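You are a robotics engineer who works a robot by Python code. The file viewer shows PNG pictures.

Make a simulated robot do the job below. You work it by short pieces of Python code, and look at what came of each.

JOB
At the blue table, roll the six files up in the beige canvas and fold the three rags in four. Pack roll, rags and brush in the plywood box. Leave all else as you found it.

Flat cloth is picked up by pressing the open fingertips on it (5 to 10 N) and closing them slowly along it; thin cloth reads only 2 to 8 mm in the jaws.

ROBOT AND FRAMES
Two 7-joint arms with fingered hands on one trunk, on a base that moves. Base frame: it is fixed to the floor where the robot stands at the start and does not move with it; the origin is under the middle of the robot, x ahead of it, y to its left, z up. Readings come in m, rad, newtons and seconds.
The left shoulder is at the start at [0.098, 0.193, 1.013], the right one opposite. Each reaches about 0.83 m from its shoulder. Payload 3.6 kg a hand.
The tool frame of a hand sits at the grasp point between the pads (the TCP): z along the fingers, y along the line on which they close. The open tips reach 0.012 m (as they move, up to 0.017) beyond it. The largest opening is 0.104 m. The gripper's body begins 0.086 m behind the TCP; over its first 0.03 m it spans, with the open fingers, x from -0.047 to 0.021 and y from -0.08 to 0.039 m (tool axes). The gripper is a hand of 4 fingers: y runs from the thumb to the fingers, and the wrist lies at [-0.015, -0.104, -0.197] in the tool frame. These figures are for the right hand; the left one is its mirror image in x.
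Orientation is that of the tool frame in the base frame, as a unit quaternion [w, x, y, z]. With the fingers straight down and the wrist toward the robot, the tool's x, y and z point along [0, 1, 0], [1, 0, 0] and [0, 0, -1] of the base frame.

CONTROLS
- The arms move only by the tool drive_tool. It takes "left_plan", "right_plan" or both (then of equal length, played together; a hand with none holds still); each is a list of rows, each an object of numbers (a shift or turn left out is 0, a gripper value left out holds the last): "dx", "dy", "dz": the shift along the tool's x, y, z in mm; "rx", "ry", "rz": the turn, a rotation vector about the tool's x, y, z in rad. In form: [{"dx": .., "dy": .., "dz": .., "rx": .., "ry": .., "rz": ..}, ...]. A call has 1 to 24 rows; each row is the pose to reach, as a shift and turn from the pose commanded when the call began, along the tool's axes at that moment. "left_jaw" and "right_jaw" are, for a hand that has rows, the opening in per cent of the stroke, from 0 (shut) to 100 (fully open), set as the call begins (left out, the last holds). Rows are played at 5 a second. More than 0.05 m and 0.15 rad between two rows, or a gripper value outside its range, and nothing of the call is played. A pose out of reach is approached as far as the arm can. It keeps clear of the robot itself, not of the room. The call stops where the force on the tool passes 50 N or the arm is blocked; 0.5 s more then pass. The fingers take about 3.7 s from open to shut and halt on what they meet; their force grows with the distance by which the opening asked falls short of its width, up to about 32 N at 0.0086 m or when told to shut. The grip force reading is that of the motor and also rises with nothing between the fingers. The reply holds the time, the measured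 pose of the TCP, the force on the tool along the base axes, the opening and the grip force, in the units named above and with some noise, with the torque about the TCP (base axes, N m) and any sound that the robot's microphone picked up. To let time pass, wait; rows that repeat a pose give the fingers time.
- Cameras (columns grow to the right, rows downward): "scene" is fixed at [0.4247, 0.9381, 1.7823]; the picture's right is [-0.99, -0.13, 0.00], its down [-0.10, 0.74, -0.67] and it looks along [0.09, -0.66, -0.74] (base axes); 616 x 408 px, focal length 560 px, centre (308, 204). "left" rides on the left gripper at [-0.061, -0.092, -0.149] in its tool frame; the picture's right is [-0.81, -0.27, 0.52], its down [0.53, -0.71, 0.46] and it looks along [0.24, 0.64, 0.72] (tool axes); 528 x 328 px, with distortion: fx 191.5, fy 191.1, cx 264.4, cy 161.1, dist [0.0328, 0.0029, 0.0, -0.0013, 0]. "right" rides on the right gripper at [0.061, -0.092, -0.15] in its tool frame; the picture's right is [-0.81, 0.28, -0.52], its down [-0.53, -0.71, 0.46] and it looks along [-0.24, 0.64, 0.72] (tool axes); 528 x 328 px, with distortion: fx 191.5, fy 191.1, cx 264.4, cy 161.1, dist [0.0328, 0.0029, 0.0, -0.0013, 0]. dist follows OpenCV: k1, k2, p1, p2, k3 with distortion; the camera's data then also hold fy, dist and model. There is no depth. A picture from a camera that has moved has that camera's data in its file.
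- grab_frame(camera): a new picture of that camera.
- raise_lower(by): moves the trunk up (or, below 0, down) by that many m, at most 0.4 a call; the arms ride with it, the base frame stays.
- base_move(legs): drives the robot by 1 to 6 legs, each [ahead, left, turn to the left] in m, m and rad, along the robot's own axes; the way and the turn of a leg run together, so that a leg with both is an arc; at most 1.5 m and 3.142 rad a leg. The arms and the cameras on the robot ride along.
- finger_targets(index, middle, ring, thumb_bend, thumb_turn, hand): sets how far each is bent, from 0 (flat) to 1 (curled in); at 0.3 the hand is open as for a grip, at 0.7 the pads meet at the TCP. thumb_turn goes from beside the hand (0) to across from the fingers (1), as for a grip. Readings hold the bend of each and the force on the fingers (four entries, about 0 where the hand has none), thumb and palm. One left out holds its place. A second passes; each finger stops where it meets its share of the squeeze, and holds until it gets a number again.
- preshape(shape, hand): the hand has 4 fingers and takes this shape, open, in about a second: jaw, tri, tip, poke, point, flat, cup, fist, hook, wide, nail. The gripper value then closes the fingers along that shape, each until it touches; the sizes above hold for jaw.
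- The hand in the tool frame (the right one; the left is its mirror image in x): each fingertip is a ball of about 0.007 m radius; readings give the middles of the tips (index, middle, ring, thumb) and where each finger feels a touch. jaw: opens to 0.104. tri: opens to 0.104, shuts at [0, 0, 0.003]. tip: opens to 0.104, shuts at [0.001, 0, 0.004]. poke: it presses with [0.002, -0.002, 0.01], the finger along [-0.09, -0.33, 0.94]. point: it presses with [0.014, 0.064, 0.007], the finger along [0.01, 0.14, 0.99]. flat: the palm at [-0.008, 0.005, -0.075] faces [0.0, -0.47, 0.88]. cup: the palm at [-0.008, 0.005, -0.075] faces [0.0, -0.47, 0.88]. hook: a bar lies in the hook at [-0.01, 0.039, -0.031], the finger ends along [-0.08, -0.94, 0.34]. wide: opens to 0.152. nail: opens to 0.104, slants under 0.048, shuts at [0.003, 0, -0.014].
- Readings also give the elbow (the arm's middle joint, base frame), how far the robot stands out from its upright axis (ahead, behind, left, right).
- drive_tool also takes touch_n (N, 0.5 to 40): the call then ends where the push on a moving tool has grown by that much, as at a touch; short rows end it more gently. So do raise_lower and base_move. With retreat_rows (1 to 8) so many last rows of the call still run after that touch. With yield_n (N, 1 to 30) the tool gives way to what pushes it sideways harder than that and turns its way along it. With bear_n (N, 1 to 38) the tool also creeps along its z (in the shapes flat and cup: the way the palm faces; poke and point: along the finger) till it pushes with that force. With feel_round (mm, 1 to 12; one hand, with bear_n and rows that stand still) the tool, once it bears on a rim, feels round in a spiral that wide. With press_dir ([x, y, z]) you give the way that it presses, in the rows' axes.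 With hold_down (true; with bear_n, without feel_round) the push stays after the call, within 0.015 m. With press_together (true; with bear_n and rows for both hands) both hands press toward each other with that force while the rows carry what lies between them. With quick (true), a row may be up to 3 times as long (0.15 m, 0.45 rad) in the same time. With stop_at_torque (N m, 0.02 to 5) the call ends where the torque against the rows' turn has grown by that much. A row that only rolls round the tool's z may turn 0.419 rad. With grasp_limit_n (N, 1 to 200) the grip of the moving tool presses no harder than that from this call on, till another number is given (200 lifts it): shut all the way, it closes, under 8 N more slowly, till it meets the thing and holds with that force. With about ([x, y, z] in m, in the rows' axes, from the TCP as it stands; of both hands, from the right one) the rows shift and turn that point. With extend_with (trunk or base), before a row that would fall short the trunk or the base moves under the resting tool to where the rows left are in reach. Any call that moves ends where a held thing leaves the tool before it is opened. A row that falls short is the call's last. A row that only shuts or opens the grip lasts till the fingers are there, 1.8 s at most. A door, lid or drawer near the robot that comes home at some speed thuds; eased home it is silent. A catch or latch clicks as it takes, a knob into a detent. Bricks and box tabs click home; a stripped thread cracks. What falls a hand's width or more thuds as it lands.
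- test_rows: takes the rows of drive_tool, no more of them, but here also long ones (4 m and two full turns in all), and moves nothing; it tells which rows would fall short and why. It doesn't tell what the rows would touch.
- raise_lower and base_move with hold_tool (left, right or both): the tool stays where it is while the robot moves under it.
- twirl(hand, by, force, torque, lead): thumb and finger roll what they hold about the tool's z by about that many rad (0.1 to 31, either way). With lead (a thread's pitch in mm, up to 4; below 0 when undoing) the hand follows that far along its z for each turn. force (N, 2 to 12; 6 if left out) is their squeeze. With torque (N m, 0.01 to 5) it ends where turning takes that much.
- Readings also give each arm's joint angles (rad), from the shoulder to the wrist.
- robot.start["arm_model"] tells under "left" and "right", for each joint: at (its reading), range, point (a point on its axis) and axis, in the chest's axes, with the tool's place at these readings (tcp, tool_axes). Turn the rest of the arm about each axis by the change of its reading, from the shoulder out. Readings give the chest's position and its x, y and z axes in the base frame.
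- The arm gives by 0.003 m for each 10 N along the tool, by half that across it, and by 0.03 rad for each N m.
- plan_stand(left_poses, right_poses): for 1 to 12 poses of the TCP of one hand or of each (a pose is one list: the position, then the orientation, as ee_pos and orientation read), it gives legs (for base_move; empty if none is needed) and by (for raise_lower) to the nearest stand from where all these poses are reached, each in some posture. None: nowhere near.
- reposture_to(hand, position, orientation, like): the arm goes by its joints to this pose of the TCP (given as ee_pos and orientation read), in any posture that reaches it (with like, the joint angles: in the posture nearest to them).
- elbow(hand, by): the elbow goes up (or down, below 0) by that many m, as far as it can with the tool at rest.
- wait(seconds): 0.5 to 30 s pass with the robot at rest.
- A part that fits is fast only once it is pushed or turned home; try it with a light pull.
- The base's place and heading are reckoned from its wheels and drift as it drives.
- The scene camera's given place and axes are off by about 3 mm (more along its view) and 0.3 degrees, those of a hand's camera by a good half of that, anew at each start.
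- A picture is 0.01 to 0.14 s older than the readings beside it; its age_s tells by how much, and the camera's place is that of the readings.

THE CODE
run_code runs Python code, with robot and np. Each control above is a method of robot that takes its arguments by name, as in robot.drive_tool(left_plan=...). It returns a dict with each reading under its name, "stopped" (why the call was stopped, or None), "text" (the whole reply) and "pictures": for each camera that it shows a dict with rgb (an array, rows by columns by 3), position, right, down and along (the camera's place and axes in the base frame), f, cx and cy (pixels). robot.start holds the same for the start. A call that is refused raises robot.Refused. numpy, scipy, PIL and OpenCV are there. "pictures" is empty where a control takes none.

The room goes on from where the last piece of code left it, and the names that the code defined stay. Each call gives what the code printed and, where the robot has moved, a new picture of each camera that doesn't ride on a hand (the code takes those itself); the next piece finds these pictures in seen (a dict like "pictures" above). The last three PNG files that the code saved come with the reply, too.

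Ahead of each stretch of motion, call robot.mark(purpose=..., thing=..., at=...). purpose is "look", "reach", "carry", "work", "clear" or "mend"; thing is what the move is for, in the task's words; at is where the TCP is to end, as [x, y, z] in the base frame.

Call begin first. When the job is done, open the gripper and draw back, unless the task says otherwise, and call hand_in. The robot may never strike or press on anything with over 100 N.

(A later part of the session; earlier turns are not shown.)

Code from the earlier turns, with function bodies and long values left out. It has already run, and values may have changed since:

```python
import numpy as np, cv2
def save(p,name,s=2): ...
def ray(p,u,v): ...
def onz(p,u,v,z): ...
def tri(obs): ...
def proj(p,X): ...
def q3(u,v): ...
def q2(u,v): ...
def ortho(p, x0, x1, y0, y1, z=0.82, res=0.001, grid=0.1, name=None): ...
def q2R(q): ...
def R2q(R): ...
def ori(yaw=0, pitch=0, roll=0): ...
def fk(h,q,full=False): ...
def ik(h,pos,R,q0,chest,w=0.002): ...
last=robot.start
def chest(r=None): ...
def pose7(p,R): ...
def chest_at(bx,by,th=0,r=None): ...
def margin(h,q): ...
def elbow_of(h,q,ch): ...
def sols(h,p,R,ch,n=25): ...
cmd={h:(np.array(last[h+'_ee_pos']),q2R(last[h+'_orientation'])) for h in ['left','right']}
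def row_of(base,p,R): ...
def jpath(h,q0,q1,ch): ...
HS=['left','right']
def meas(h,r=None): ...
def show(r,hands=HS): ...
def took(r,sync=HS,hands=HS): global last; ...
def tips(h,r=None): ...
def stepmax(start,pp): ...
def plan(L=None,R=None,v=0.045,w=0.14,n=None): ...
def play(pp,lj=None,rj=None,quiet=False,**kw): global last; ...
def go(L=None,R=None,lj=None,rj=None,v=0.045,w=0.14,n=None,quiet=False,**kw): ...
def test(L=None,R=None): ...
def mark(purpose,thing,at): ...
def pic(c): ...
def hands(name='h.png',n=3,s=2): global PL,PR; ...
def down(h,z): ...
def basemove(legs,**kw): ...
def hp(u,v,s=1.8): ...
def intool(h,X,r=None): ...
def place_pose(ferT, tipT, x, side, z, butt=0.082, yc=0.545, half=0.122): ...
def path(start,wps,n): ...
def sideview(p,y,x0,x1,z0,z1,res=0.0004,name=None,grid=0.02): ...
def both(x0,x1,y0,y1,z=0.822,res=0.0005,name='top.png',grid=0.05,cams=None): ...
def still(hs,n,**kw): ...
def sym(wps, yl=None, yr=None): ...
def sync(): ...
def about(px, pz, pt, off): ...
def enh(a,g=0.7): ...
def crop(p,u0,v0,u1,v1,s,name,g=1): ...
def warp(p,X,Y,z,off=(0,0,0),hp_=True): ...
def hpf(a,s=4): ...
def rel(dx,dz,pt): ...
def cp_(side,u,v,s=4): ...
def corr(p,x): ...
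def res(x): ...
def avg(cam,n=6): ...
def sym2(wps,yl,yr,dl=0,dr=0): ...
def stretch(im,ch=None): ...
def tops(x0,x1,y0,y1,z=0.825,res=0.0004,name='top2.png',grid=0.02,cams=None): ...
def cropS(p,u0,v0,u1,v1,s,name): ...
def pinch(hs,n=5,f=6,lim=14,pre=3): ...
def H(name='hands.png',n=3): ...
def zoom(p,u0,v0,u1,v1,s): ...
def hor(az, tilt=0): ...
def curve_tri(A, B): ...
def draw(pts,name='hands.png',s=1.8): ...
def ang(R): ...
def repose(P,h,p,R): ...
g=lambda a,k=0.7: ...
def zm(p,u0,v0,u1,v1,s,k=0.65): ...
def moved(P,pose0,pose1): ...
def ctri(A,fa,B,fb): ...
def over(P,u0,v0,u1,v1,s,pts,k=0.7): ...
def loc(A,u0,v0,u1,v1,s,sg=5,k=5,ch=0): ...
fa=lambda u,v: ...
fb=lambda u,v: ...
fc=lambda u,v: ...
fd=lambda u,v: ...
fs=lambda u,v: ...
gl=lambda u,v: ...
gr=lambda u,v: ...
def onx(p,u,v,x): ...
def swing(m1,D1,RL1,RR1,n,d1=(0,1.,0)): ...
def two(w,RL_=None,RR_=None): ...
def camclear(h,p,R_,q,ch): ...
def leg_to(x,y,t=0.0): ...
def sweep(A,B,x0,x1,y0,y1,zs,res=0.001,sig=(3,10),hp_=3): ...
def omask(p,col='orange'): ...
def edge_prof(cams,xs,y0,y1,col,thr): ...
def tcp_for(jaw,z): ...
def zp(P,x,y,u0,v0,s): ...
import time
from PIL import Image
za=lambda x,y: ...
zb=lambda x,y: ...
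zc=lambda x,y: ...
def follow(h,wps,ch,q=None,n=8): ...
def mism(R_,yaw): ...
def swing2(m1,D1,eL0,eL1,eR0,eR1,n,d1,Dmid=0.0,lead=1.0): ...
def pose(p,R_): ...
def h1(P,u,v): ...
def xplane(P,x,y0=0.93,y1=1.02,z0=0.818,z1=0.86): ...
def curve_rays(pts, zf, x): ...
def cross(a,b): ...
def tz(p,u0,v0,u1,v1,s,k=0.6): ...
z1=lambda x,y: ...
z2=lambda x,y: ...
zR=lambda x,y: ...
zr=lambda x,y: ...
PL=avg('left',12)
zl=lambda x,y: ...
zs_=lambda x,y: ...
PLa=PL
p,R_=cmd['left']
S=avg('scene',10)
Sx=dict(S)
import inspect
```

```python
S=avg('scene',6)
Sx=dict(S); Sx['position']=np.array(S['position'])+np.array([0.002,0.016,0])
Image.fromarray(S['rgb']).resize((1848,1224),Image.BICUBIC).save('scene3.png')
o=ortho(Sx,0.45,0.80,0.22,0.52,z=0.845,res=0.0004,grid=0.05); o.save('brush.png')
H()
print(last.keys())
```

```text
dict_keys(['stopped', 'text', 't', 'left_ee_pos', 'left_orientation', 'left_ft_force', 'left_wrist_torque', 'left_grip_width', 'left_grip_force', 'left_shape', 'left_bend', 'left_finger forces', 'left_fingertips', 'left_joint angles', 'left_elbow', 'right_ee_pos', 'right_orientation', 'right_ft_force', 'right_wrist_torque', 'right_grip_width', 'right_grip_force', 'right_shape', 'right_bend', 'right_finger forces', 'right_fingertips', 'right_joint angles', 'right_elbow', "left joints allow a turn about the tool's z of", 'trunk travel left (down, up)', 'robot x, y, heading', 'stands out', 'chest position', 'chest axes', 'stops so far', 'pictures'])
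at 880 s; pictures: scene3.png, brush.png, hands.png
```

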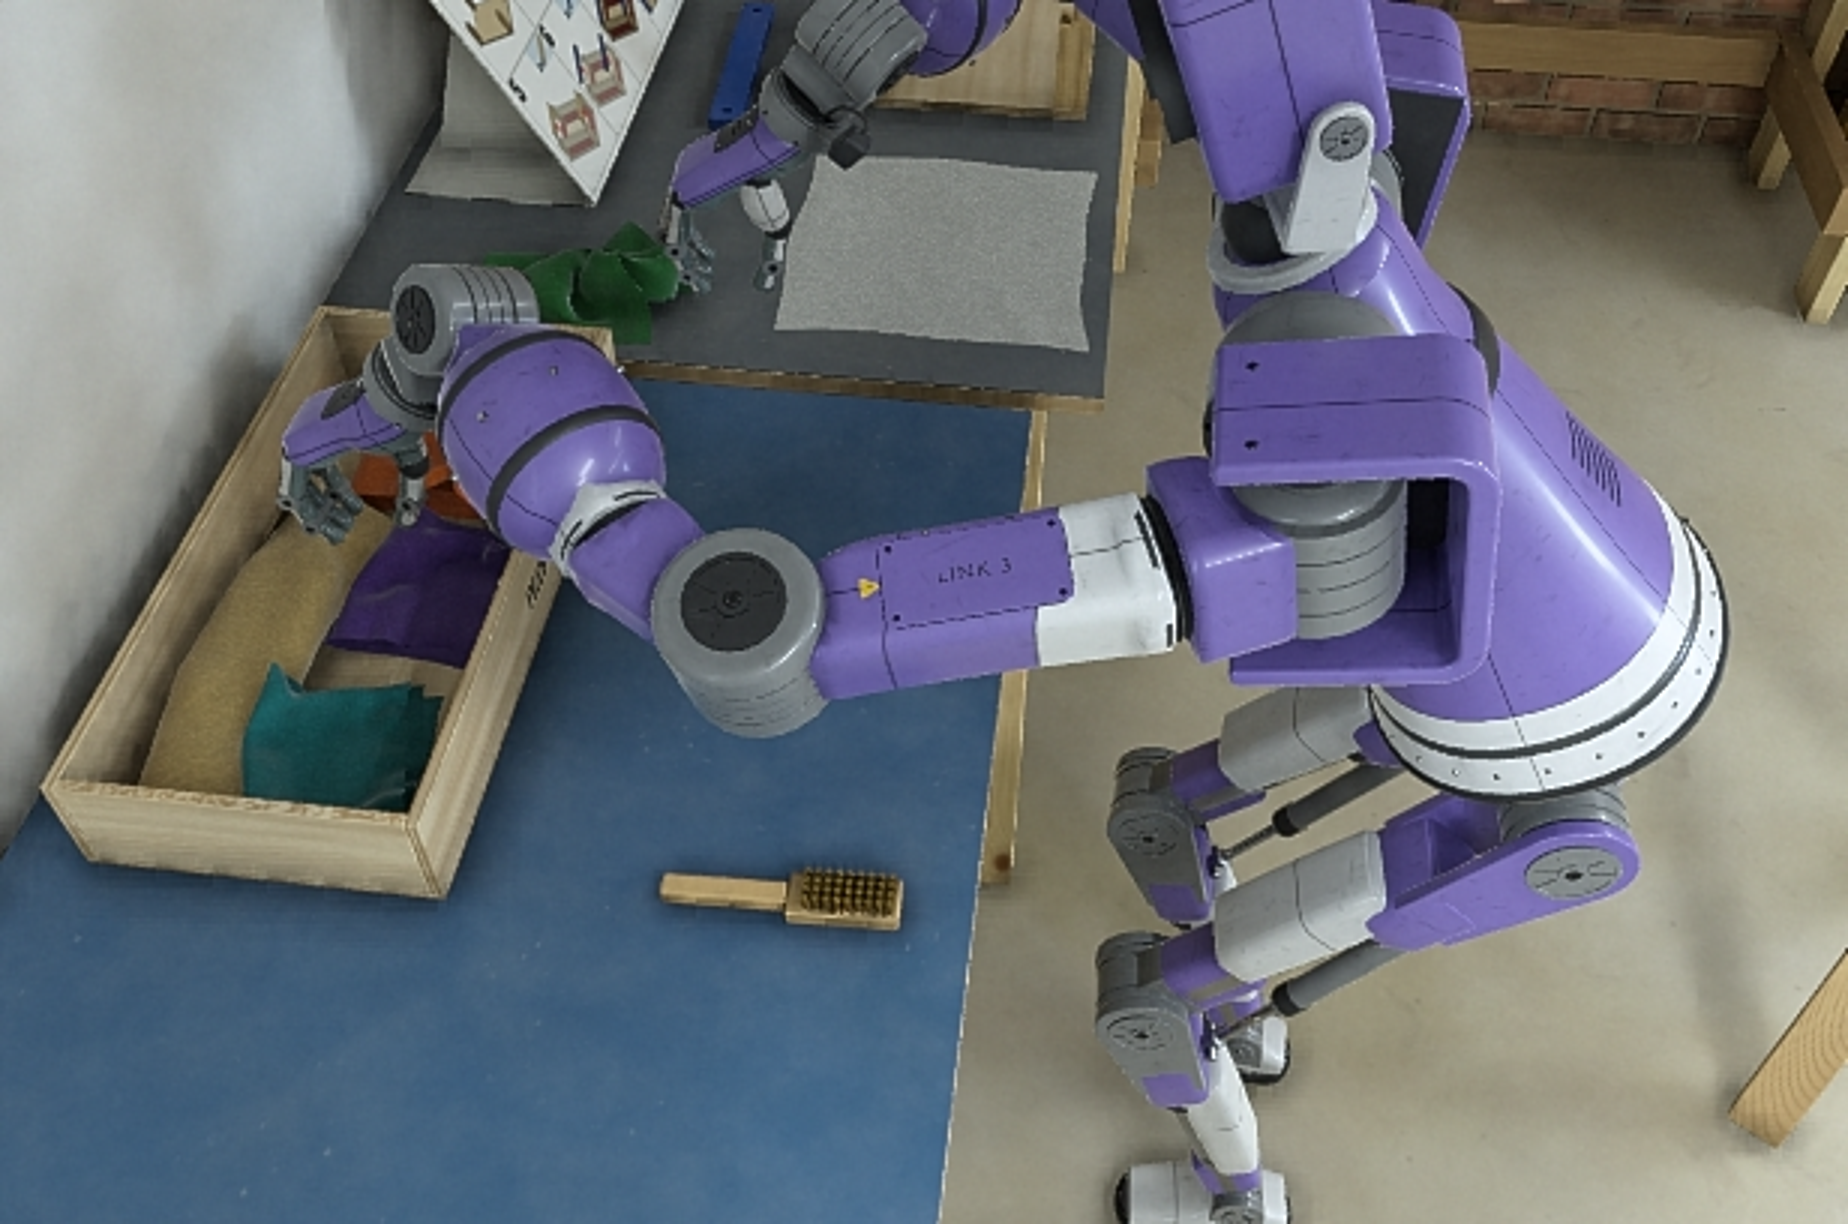

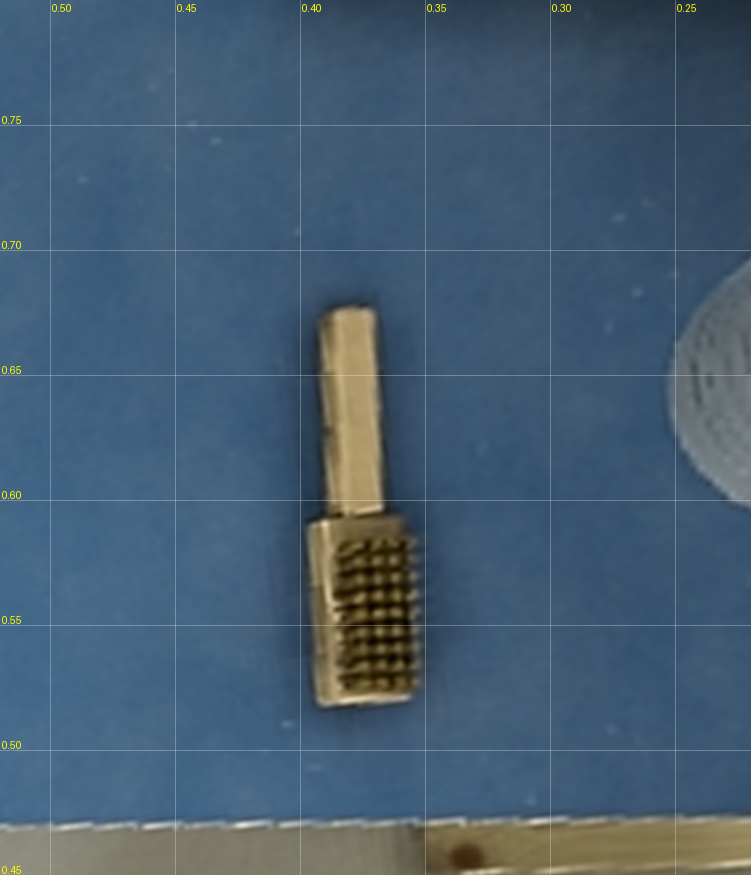

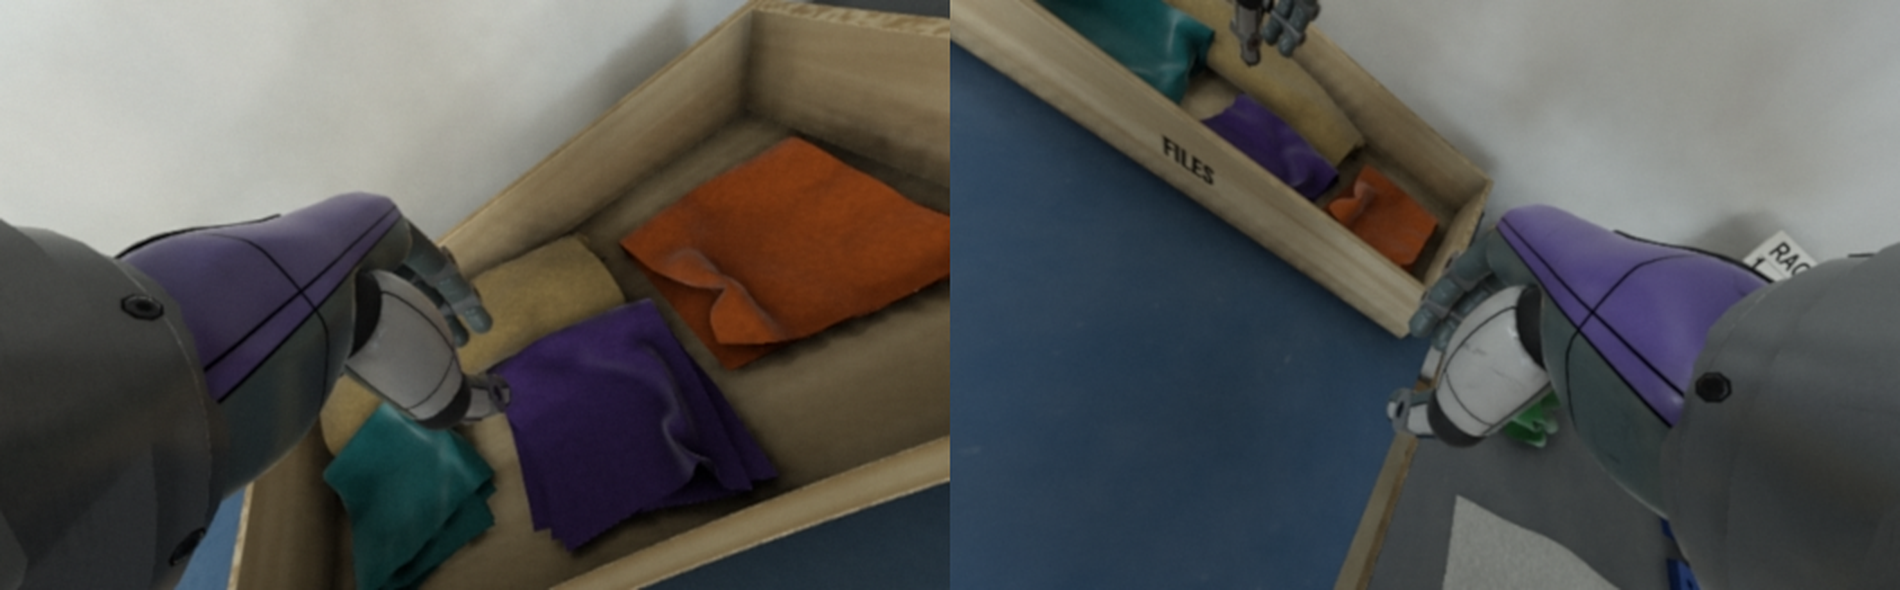

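```python
A=np.array
test(L=[(A([0.80,0.24,0.985]),ori(-30,0)),(A([0.575,0.372,0.93]),ori(-88,0)),(A([0.575,0.372,0.836]),ori(-88,0))])
for p,R in [((0.925,-0.005,0.85),ori(0,0)),((0.935,-0.015,0.85),ori(0,0)),((0.935,-0.015,0.85),ori(-10,0)),((0.935,-0.015,0.85),ori(-10,3))]:
    test(L=[(A([p[0],p[1],0.95]),R),(A(p),R)])
print(last['left_joint angles'],last['left_elbow'],last['right_elbow'],last['left_fingertips'])
```

```text
every row is in reach
every row is in reach
every row is in reach
every row is in reach
every row is in reach
[1.916, 0.347, -1.232, 1.218, 0.806, -1.293, 0.836] [0.603, 0.362, 1.085] [0.489, -0.355, 1.149] [[-0.0051, 0.02, 0.0042], [0.011, 0.0192, 0.004], [0.0289, 0.0197, -0.0001], [0.0002, -0.0205, 0.0027]]
at 880 s; pictures: scene
```

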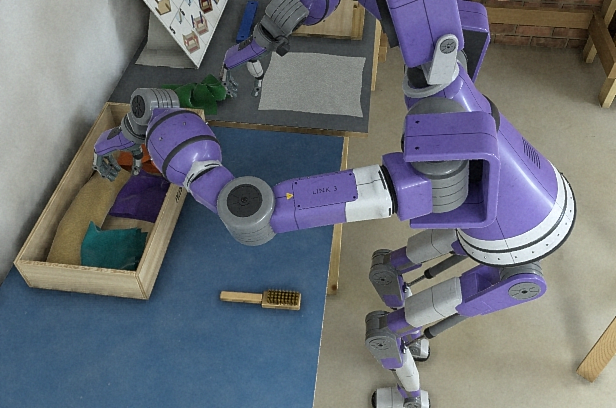

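```python
import types
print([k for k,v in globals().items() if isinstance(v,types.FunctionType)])
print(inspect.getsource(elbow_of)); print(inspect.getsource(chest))
for h in HS:
    p,R_=meas(h); print(h,camclear(h,p,R_,last[h+'_joint angles'],chest(last)), last[h+'_joint angles'])
print(robot.start['arm_model']['left'])
```

```text
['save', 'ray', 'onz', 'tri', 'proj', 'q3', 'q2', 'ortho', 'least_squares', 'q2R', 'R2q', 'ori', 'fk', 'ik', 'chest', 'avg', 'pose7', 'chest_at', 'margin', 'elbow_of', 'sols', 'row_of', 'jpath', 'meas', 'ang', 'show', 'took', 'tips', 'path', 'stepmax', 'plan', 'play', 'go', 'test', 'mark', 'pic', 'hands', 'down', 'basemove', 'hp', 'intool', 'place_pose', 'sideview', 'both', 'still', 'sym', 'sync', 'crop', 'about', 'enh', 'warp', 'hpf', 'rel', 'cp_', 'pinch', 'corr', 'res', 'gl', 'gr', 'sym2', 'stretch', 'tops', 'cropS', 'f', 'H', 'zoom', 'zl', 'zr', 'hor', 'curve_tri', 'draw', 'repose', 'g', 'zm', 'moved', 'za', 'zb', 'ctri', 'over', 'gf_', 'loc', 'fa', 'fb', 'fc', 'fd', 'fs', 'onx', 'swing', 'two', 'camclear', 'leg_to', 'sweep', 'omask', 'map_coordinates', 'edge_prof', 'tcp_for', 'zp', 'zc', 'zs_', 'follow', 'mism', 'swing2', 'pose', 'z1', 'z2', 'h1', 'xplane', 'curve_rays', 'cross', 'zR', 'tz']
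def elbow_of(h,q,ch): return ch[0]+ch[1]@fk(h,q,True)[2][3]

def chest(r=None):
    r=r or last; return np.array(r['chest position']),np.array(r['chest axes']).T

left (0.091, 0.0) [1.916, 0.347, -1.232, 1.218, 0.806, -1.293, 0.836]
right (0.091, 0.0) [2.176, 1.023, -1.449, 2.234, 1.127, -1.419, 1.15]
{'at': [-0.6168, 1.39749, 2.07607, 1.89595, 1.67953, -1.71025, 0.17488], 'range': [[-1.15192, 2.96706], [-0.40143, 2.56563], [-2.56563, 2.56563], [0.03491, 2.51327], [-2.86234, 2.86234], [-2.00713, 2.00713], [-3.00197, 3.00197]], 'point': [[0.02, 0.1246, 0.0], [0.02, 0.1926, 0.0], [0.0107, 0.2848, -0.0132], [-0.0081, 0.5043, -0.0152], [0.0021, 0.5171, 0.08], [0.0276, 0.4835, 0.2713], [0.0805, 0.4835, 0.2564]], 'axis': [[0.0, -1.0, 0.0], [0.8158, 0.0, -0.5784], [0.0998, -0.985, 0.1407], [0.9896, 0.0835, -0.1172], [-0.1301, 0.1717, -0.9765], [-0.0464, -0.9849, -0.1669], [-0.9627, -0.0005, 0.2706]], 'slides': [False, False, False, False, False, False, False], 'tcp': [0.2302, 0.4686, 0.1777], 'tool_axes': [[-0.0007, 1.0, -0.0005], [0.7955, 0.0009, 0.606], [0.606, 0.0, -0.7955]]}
at 880 s; pictures: none, as the robot has not moved
```

```python
ch=chest(last)
def simul(h,W):
    pp=plan(**{('L' if h=='left' else 'R'):W})[h]; q=np.array(last[h+'_joint angles'])
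    for i,(p,R_) in enumerate(pp):
        q,e=ik(h,p,R_,q,ch)
        if i%2==0 or i==len(pp)-1: print(h,i,np.round(p,3),'e%.4f'%e,'m%.2f'%margin(h,q).min(),margin(h,q).argmin(),'elb',elbow_of(h,q,ch).round(2),camclear(h,p,R_,q,ch))
simul('left',[(A([0.80,0.24,0.985]),ori(-30,0)),(A([0.575,0.372,0.93]),ori(-88,0)),(A([0.575,0.372,0.836]),ori(-88,0))])
simul('right',[(A([0.66,0.15,0.985]),ori(50,0)),(A([0.612,0.372,0.93]),ori(92,0)),(A([0.612,0.372,0.836]),ori(92,0))])
```

```text
left 0 [0.917 0.168 0.947] e0.0000 m0.70 5 elb [0.6  0.38 1.09] (0.091, 0.0)
left 2 [0.859 0.204 0.973] e0.0000 m0.69 5 elb [0.57 0.45 1.09] (0.091, 0.0)
left 4 [0.796 0.242 0.985] e0.0000 m0.69 3 elb [0.52 0.5  1.09] (0.091, 0.0)
left 6 [0.725 0.285 0.981] e0.0000 m0.51 3 elb [0.45 0.55 1.1 ] (0.09, -0.008)
left 8 [0.651 0.328 0.97 ] e0.0000 m0.38 3 elb [0.38 0.59 1.12] (0.085, -0.031)
left 10 [0.594 0.361 0.951] e0.0000 m0.35 3 elb [0.32 0.59 1.14] (0.075, -0.051)
left 12 [0.575 0.372 0.917] e0.0000 m0.39 3 elb [0.32 0.59 1.14] (0.069, -0.059)
left 14 [0.575 0.372 0.849] e0.0000 m0.43 3 elb [0.33 0.59 1.12] (0.077, -0.047)
left 15 [0.575 0.372 0.836] e0.0000 m0.45 3 elb [0.34 0.59 1.12] (0.079, -0.045)
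right 0 [ 0.712 -0.059  0.99 ] e0.0000 m0.27 3 elb [ 0.5  -0.35  1.15] (0.091, 0.0)
right 2 [0.695 0.006 0.99 ] e0.0000 m0.26 3 elb [ 0.53 -0.32  1.15] (0.091, 0.0)
right 4 [0.676 0.083 0.988] e0.0000 m0.31 3 elb [ 0.56 -0.28  1.15] (0.091, 0.0)
right 6 [0.657 0.161 0.984] e0.0000 m0.42 3 elb [ 0.59 -0.22  1.15] (0.091, 0.0)
right 8 [0.638 0.248 0.976] e0.0000 m0.61 3 elb [ 0.61 -0.14  1.14] (0.091, 0.0)
right 10 [0.62  0.333 0.957] e0.0000 m0.36 1 elb [ 0.61 -0.06  1.13] (0.091, 0.0)
right 12 [0.612 0.372 0.919] e0.0000 m0.22 1 elb [ 0.6  -0.02  1.1 ] (0.091, -0.001)
right 14 [0.612 0.372 0.85 ] e0.0000 m0.22 1 elb [ 0.6  -0.02  1.06] (0.091, 0.0)
right 15 [0.612 0.372 0.836] e0.0000 m0.22 1 elb [ 0.59 -0.02  1.05] (0.091, 0.0)
at 880 s; pictures: none, as the robot has not moved
```

```python
WL=[(A([0.80,0.24,0.965]),ori(-26,0)),(A([0.66,0.33,0.93]),ori(-62,0)),(A([0.574,0.372,0.888]),ori(-88,0))]
WR=[(A([0.69,-0.21,1.01]),ori(10,0))]
simul('left',WL); test(L=WL,R=WR)
mark('reach','brush',[0.574,0.372,0.837])
r=go(L=WL,R=WR,lj=68,rj=60)
print(camclear('left',*meas('left'),last['left_joint angles'],chest(last)),last['left_fingertips'])
H()
o=ortho(PL,0.47,0.72,0.28,0.46,z=0.838,res=0.0003,grid=0.02); o.save('brushL.png')
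```

```text
left 0 [0.916 0.168 0.944] e0.0000 m0.70 5 elb [0.6  0.38 1.08] (0.091, 0.0)
left 2 [0.853 0.207 0.96 ] e0.0000 m0.69 5 elb [0.56 0.45 1.08] (0.091, 0.0)
left 4 [0.785 0.25  0.964] e0.0000 m0.63 3 elb [0.51 0.52 1.09] (0.091, 0.0)
left 6 [0.725 0.29  0.953] e0.0000 m0.49 3 elb [0.45 0.56 1.09] (0.091, -0.003)
left 8 [0.67  0.324 0.933] e0.0000 m0.43 3 elb [0.39 0.58 1.1 ] (0.087, -0.026)
left 10 [0.618 0.352 0.913] e0.0000 m0.41 3 elb [0.35 0.59 1.12] (0.079, -0.044)
left 12 [0.581 0.369 0.892] e0.0000 m0.40 3 elb [0.33 0.59 1.13] (0.074, -0.053)
left 13 [0.574 0.372 0.888] e0.0000 m0.40 3 elb [0.33 0.59 1.13] (0.073, -0.054)
every row is in reach
t 883.8 stopped: None
  left [0.5734 0.3724 0.8867] ypr [-88.1  -0.   -0.1] F [0.4, -0.4, -0.2] w 0.071 gf 0.0 ff [0.1, 0.0, 0.0, 0.1, 0.0, 0.0] q [ 1.44  1.6  -1.09  2.11  2.1  -1.11 -1.21]
  right [ 0.6906 -0.2099  1.0102] ypr [9.9 0.3 0.1] F [0.4, 0.2, -0.6] w 0.0599 gf 0.0 ff [0.0, 0.1, 0.1, 0.0, 0.1, 0.0] q [ 2.14  1.47 -1.35  2.19  1.38 -1.23  0.59]
   left joints allow a turn about the tool's z of: [2.618, -1.047] | right joints allow a turn about the tool's z of: [2.618, -3.316] | stops so far: 1
(0.073, -0.054) [[-0.0057, 0.0425, 0.0044], [0.0106, 0.0442, 0.004], [0.0275, 0.0427, -0.0011], [0.0003, -0.0428, 0.0032]]
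at 884 s; pictures: scene, hands.png, brushL.png
```

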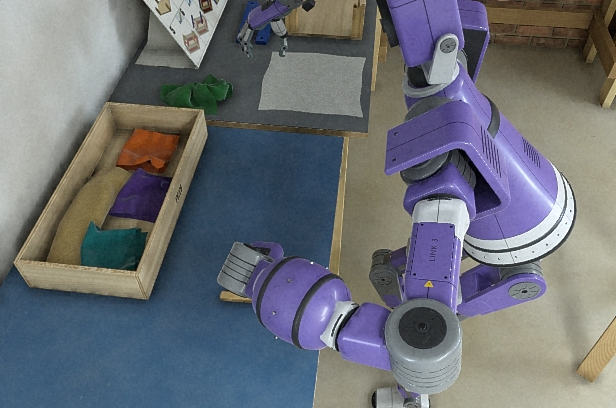

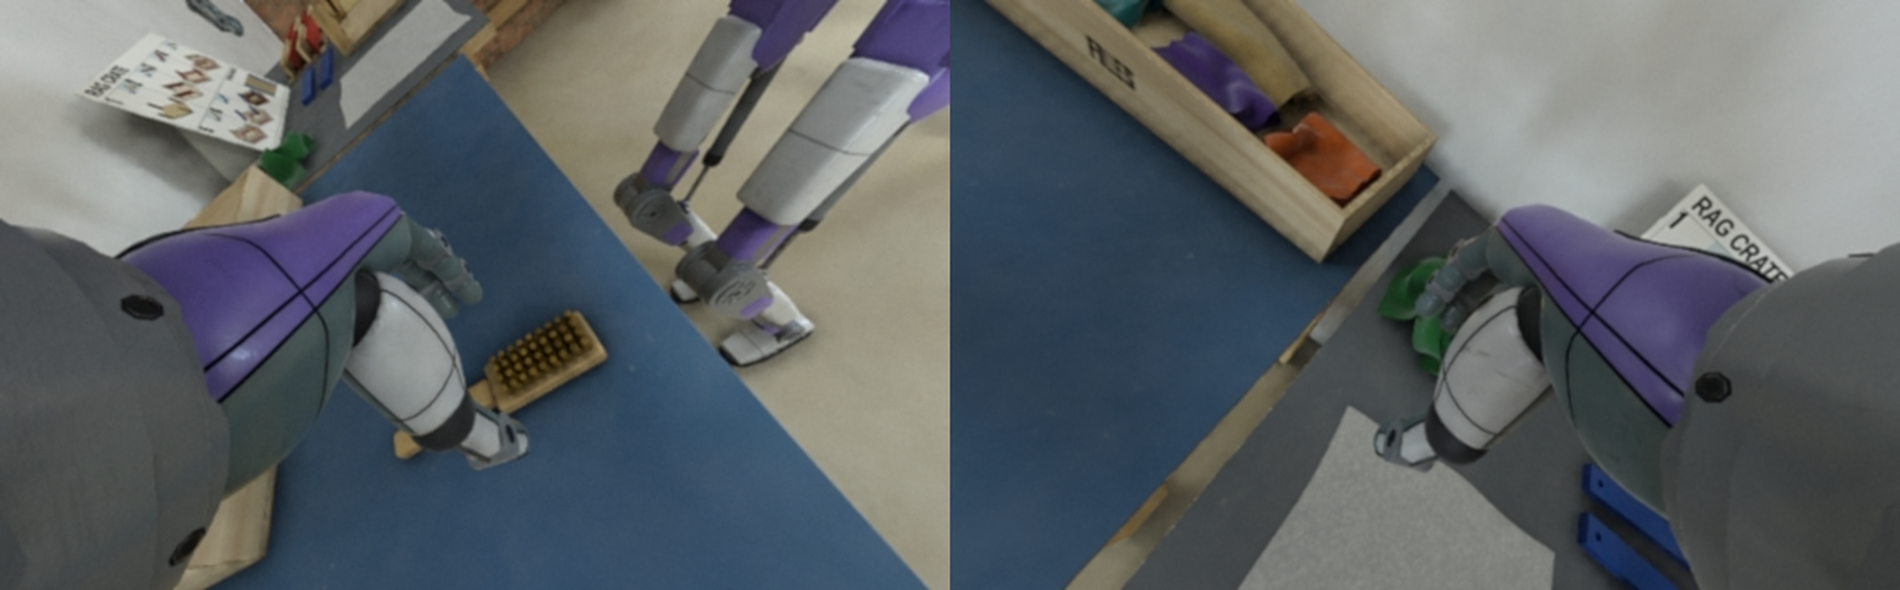

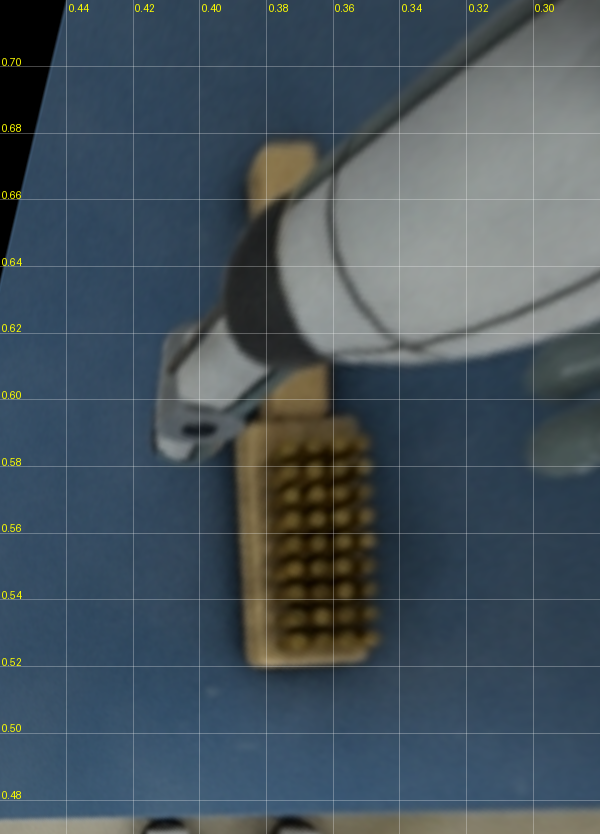

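```python
mark('reach','brush',[0.567,0.3665,0.834])
r=go(L=[(A([0.568,0.367,0.86]),ori(-88,0)),(A([0.567,0.3665,0.834]),ori(-88,0))],lj=48,v=0.014)
r=still(['left'],2,lj=0,grasp_limit_n=12)
print(last['left_fingertips'],last['left_grip_width'],last['left_finger forces'])
H()
```

```text
t 885.4 stopped: None
  left [0.5664 0.3672 0.8329] ypr [-88.1  -0.   -0.1] F [0.4, -0.1, -0.2] w 0.05 gf 0.0 ff [0.0, 0.0, 0.0, 0.1, 0.1, 0.0] q [ 1.34  1.57 -1.16  2.1   2.03 -0.97 -1.27]
   left joints allow a turn about the tool's z of: [2.793, -0.698] | stops so far: 1
t 886.9 stopped: None
  left [0.5664 0.3673 0.8329] ypr [-88.1  -0.   -0.1] F [0.1, -0.2, -0.1] w 0.0281 gf 12.2 ff [6.6, 2.8, 2.1, 0.1, 11.4, 0.1] q [ 1.34  1.57 -1.16  2.1   2.03 -0.97 -1.27]
   left joints allow a turn about the tool's z of: [2.793, -0.698] | stops so far: 1
[[-0.0055, 0.0212, 0.0031], [0.0117, 0.0202, 0.0051], [0.0284, 0.0202, 0.001], [-0.0014, -0.0232, 0.0034]] 0.0281 [6.6, 2.8, 2.1, 0.1, 11.4, 0.1]
at 887 s; pictures: scene, hands.png
```

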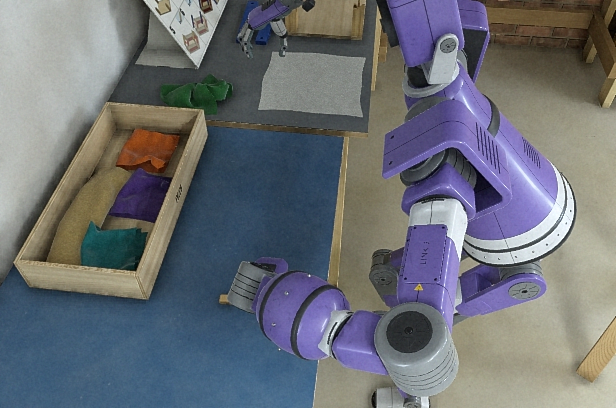

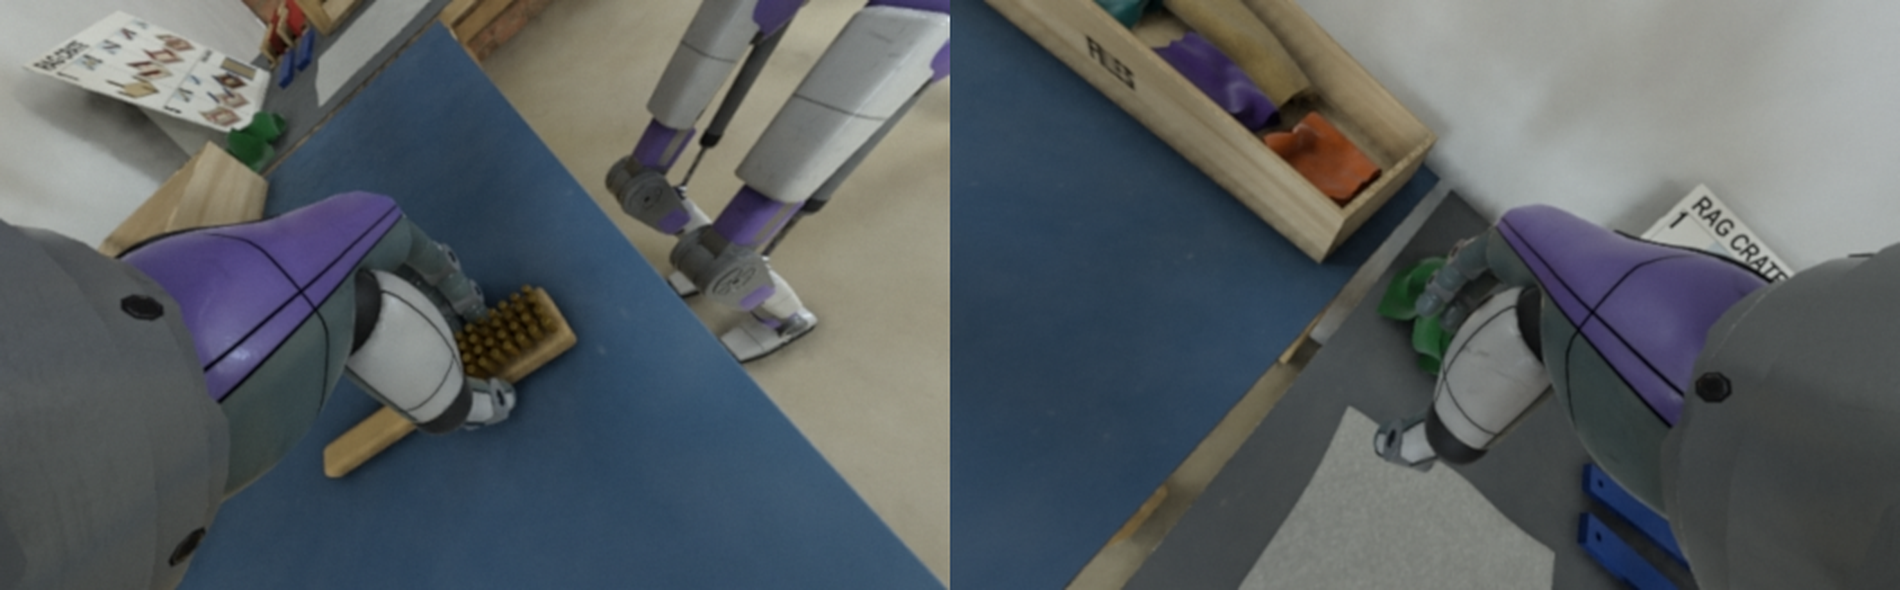

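```python
WL=[(A([0.570,0.365,0.875]),ori(-86,0)),(A([0.66,0.29,0.945]),ori(-58,0)),(A([0.82,0.11,0.965]),ori(-22,0)),(A([0.925,-0.002,0.945]),ori(-4,0)),(A([0.938,-0.016,0.885]),ori(-2,0))]
simul('left',WL); test(L=WL)
mark('carry','brush',[0.938,-0.016,0.845])
r=go(L=WL,v=0.036,w=0.12)
H()
o=ortho(PL,0.82,1.08,-0.11,0.22,z=0.834,res=0.0004,grid=0.02); o.save('boxL.png')
```

```text
left 0 [0.568 0.366 0.851] e0.0000 m0.39 3 elb [0.33 0.59 1.13] (0.079, -0.045)
left 2 [0.589 0.351 0.907] e0.0000 m0.32 3 elb [0.33 0.59 1.13] (0.08, -0.043)
left 4 [0.648 0.301 0.942] e0.0000 m0.33 3 elb [0.39 0.58 1.1 ] (0.088, -0.023)
left 6 [0.708 0.24  0.955] e0.0000 m0.40 3 elb [0.47 0.54 1.08] (0.091, 0.0)
left 8 [0.765 0.173 0.962] e0.0000 m0.57 3 elb [0.54 0.48 1.07] (0.091, 0.0)
left 10 [0.823 0.106 0.965] e0.0000 m0.61 5 elb [0.59 0.4  1.08] (0.091, 0.0)
left 12 [0.884 0.042 0.959] e0.0000 m0.56 1 elb [0.61 0.3  1.09] (0.091, 0.0)
left 14 [ 0.933 -0.01   0.926] e0.0000 m0.19 1 elb [0.6  0.19 1.11] (0.091, 0.0)
left 16 [ 0.938 -0.016  0.885] e0.0000 m0.07 1 elb [0.59 0.15 1.1 ] (0.091, 0.0)
every row is in reach
t 891.7 stopped: None
  left [ 0.9364 -0.0166  0.8818] ypr [-2.4 -0.2 -0. ] F [0.5, -0.1, -0.4] w 0.0278 gf 12.1 ff [6.4, 3.0, 2.7, 0.1, 12.2, 0.0] q [ 1.97 -0.32 -1.4   0.34  0.91 -1.01  0.75]
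   left joints allow a turn about the tool's z of: [0.524, 0.0] | stops so far: 1
at 892 s; pictures: scene, hands.png, boxL.png
```

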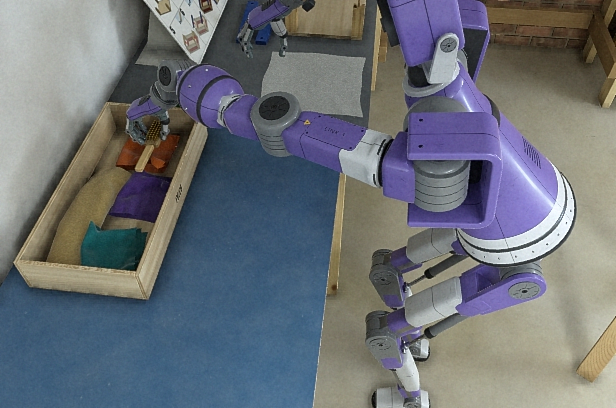

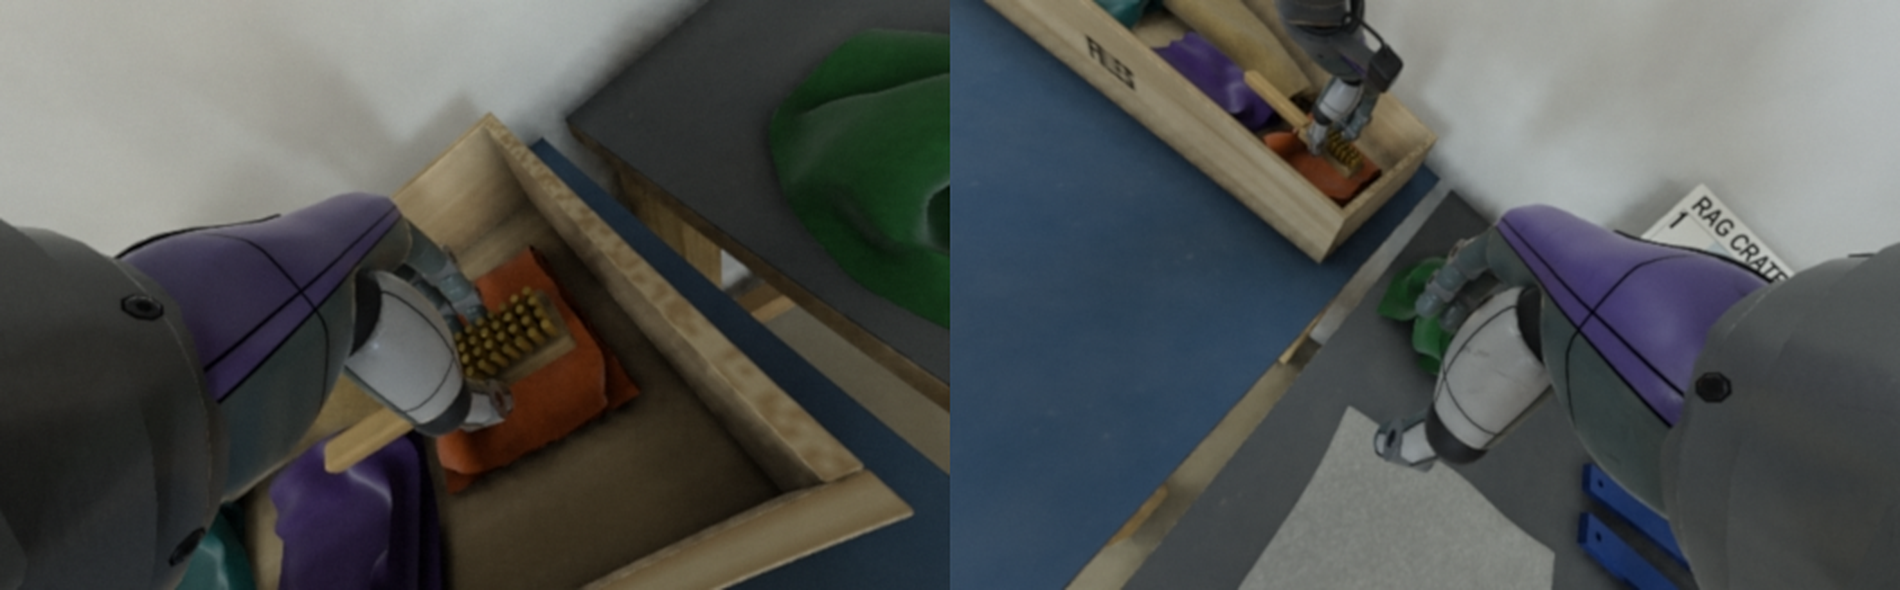

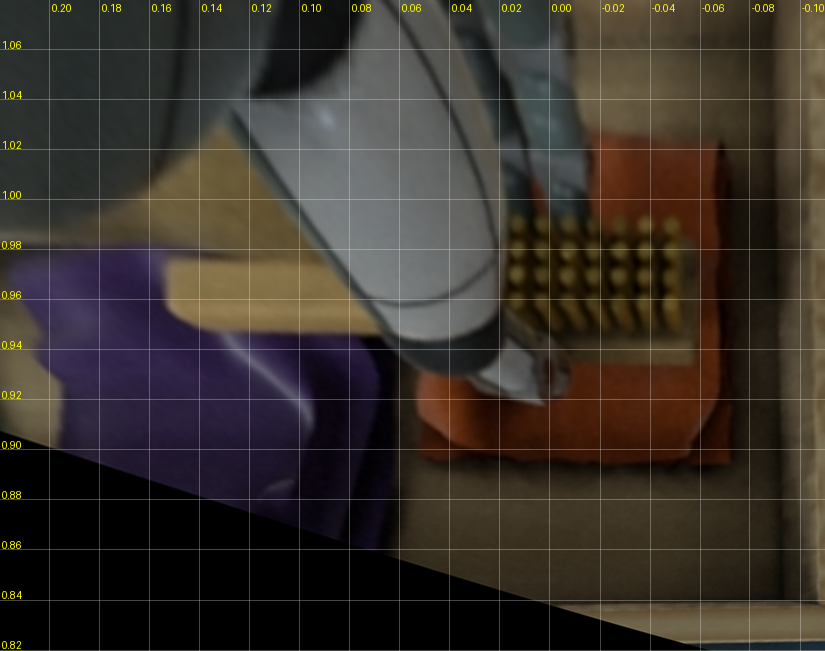

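```python
WL=[(A([0.933,-0.011,0.862]),ori(-2,0)),(A([0.933,-0.011,0.843]),ori(-2,0))]
test(L=WL)
r=go(L=WL,v=0.005,touch_n=2.0)
H()
```

```text
every row is in reach
t 894.3 stopped: stopped in row 11 (left hand): the force on the tool changed by as much as was asked; the commanded pose now lies on the row's line, as far along as the tool got
  left [ 0.9314 -0.0117  0.8464] ypr [-2.4 -0.   0. ] F [0.1, -0.7, -0.4] w 0.0278 gf 12.3 ff [6.8, 2.9, 2.4, 0.0, 12.0, 0.0] q [ 1.9  -0.27 -1.43  0.43  0.86 -0.99  0.82]
   left joints allow a turn about the tool's z of: [0.524, 0.0] | stops so far: 1 | stopped in row 11 (left hand): the force on the tool changed by as much as was asked; the commanded pose now lies on the row's line, as far along as the tool got
at 894 s; pictures: scene, hands.png
```

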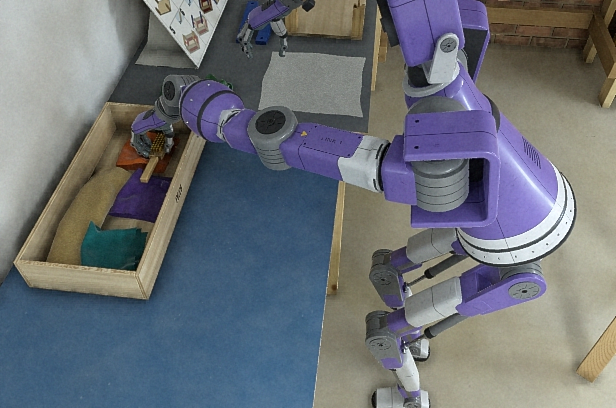

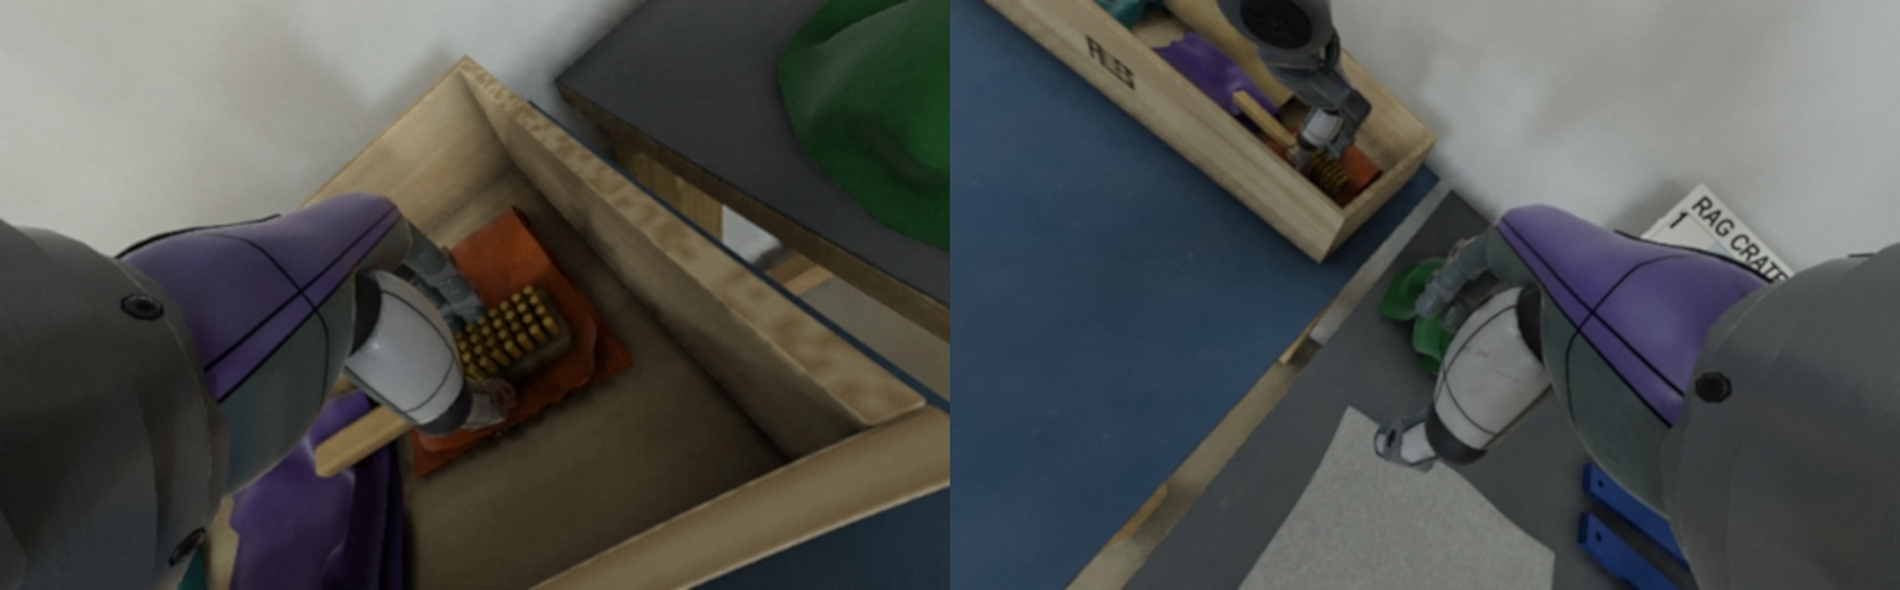

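```python
mark('clear','brush',[0.915,0.01,0.95])
sync()
p0,R0_=cmd['left']
r=go(L=[(p0+A([0,0,0.002]),R0_)],lj=40,n=3)
r=go(L=[(p0+A([-0.002,0.002,0.05]),R0_),(A([0.915,0.01,0.95]),ori(-2,0))],v=0.02)
H()
o=ortho(PL,0.82,1.08,-0.11,0.25,z=0.836,res=0.0004,grid=0.02); o.save('boxL.png')
```

```text
t 895.9 stopped: None
  left [ 0.9314 -0.0118  0.8485] ypr [-2.4 -0.   0. ] F [0.2, -0.5, 0.2] w 0.0403 gf 0.1 ff [0.0, 0.1, 0.0, 0.1, 0.0, 0.1] q [ 1.9  -0.27 -1.43  0.44  0.86 -0.99  0.82]
   left joints allow a turn about the tool's z of: [0.524, 0.0] | stops so far: 1
t 897.9 stopped: None
  left [0.9153 0.0098 0.9506] ypr [-1.9  0.2  0. ] F [0.4, 0.1, -0.7] w 0.0403 gf 0.1 ff [0.0, 0.0, 0.1, 0.0, 0.1, 0.0] q [ 2.07 -0.04 -1.44  0.88  0.95 -1.25  0.95]
   left joints allow a turn about the tool's z of: [1.047, -0.524] | stops so far: 1
at 898 s; pictures: scene, hands.png, boxL.png
```

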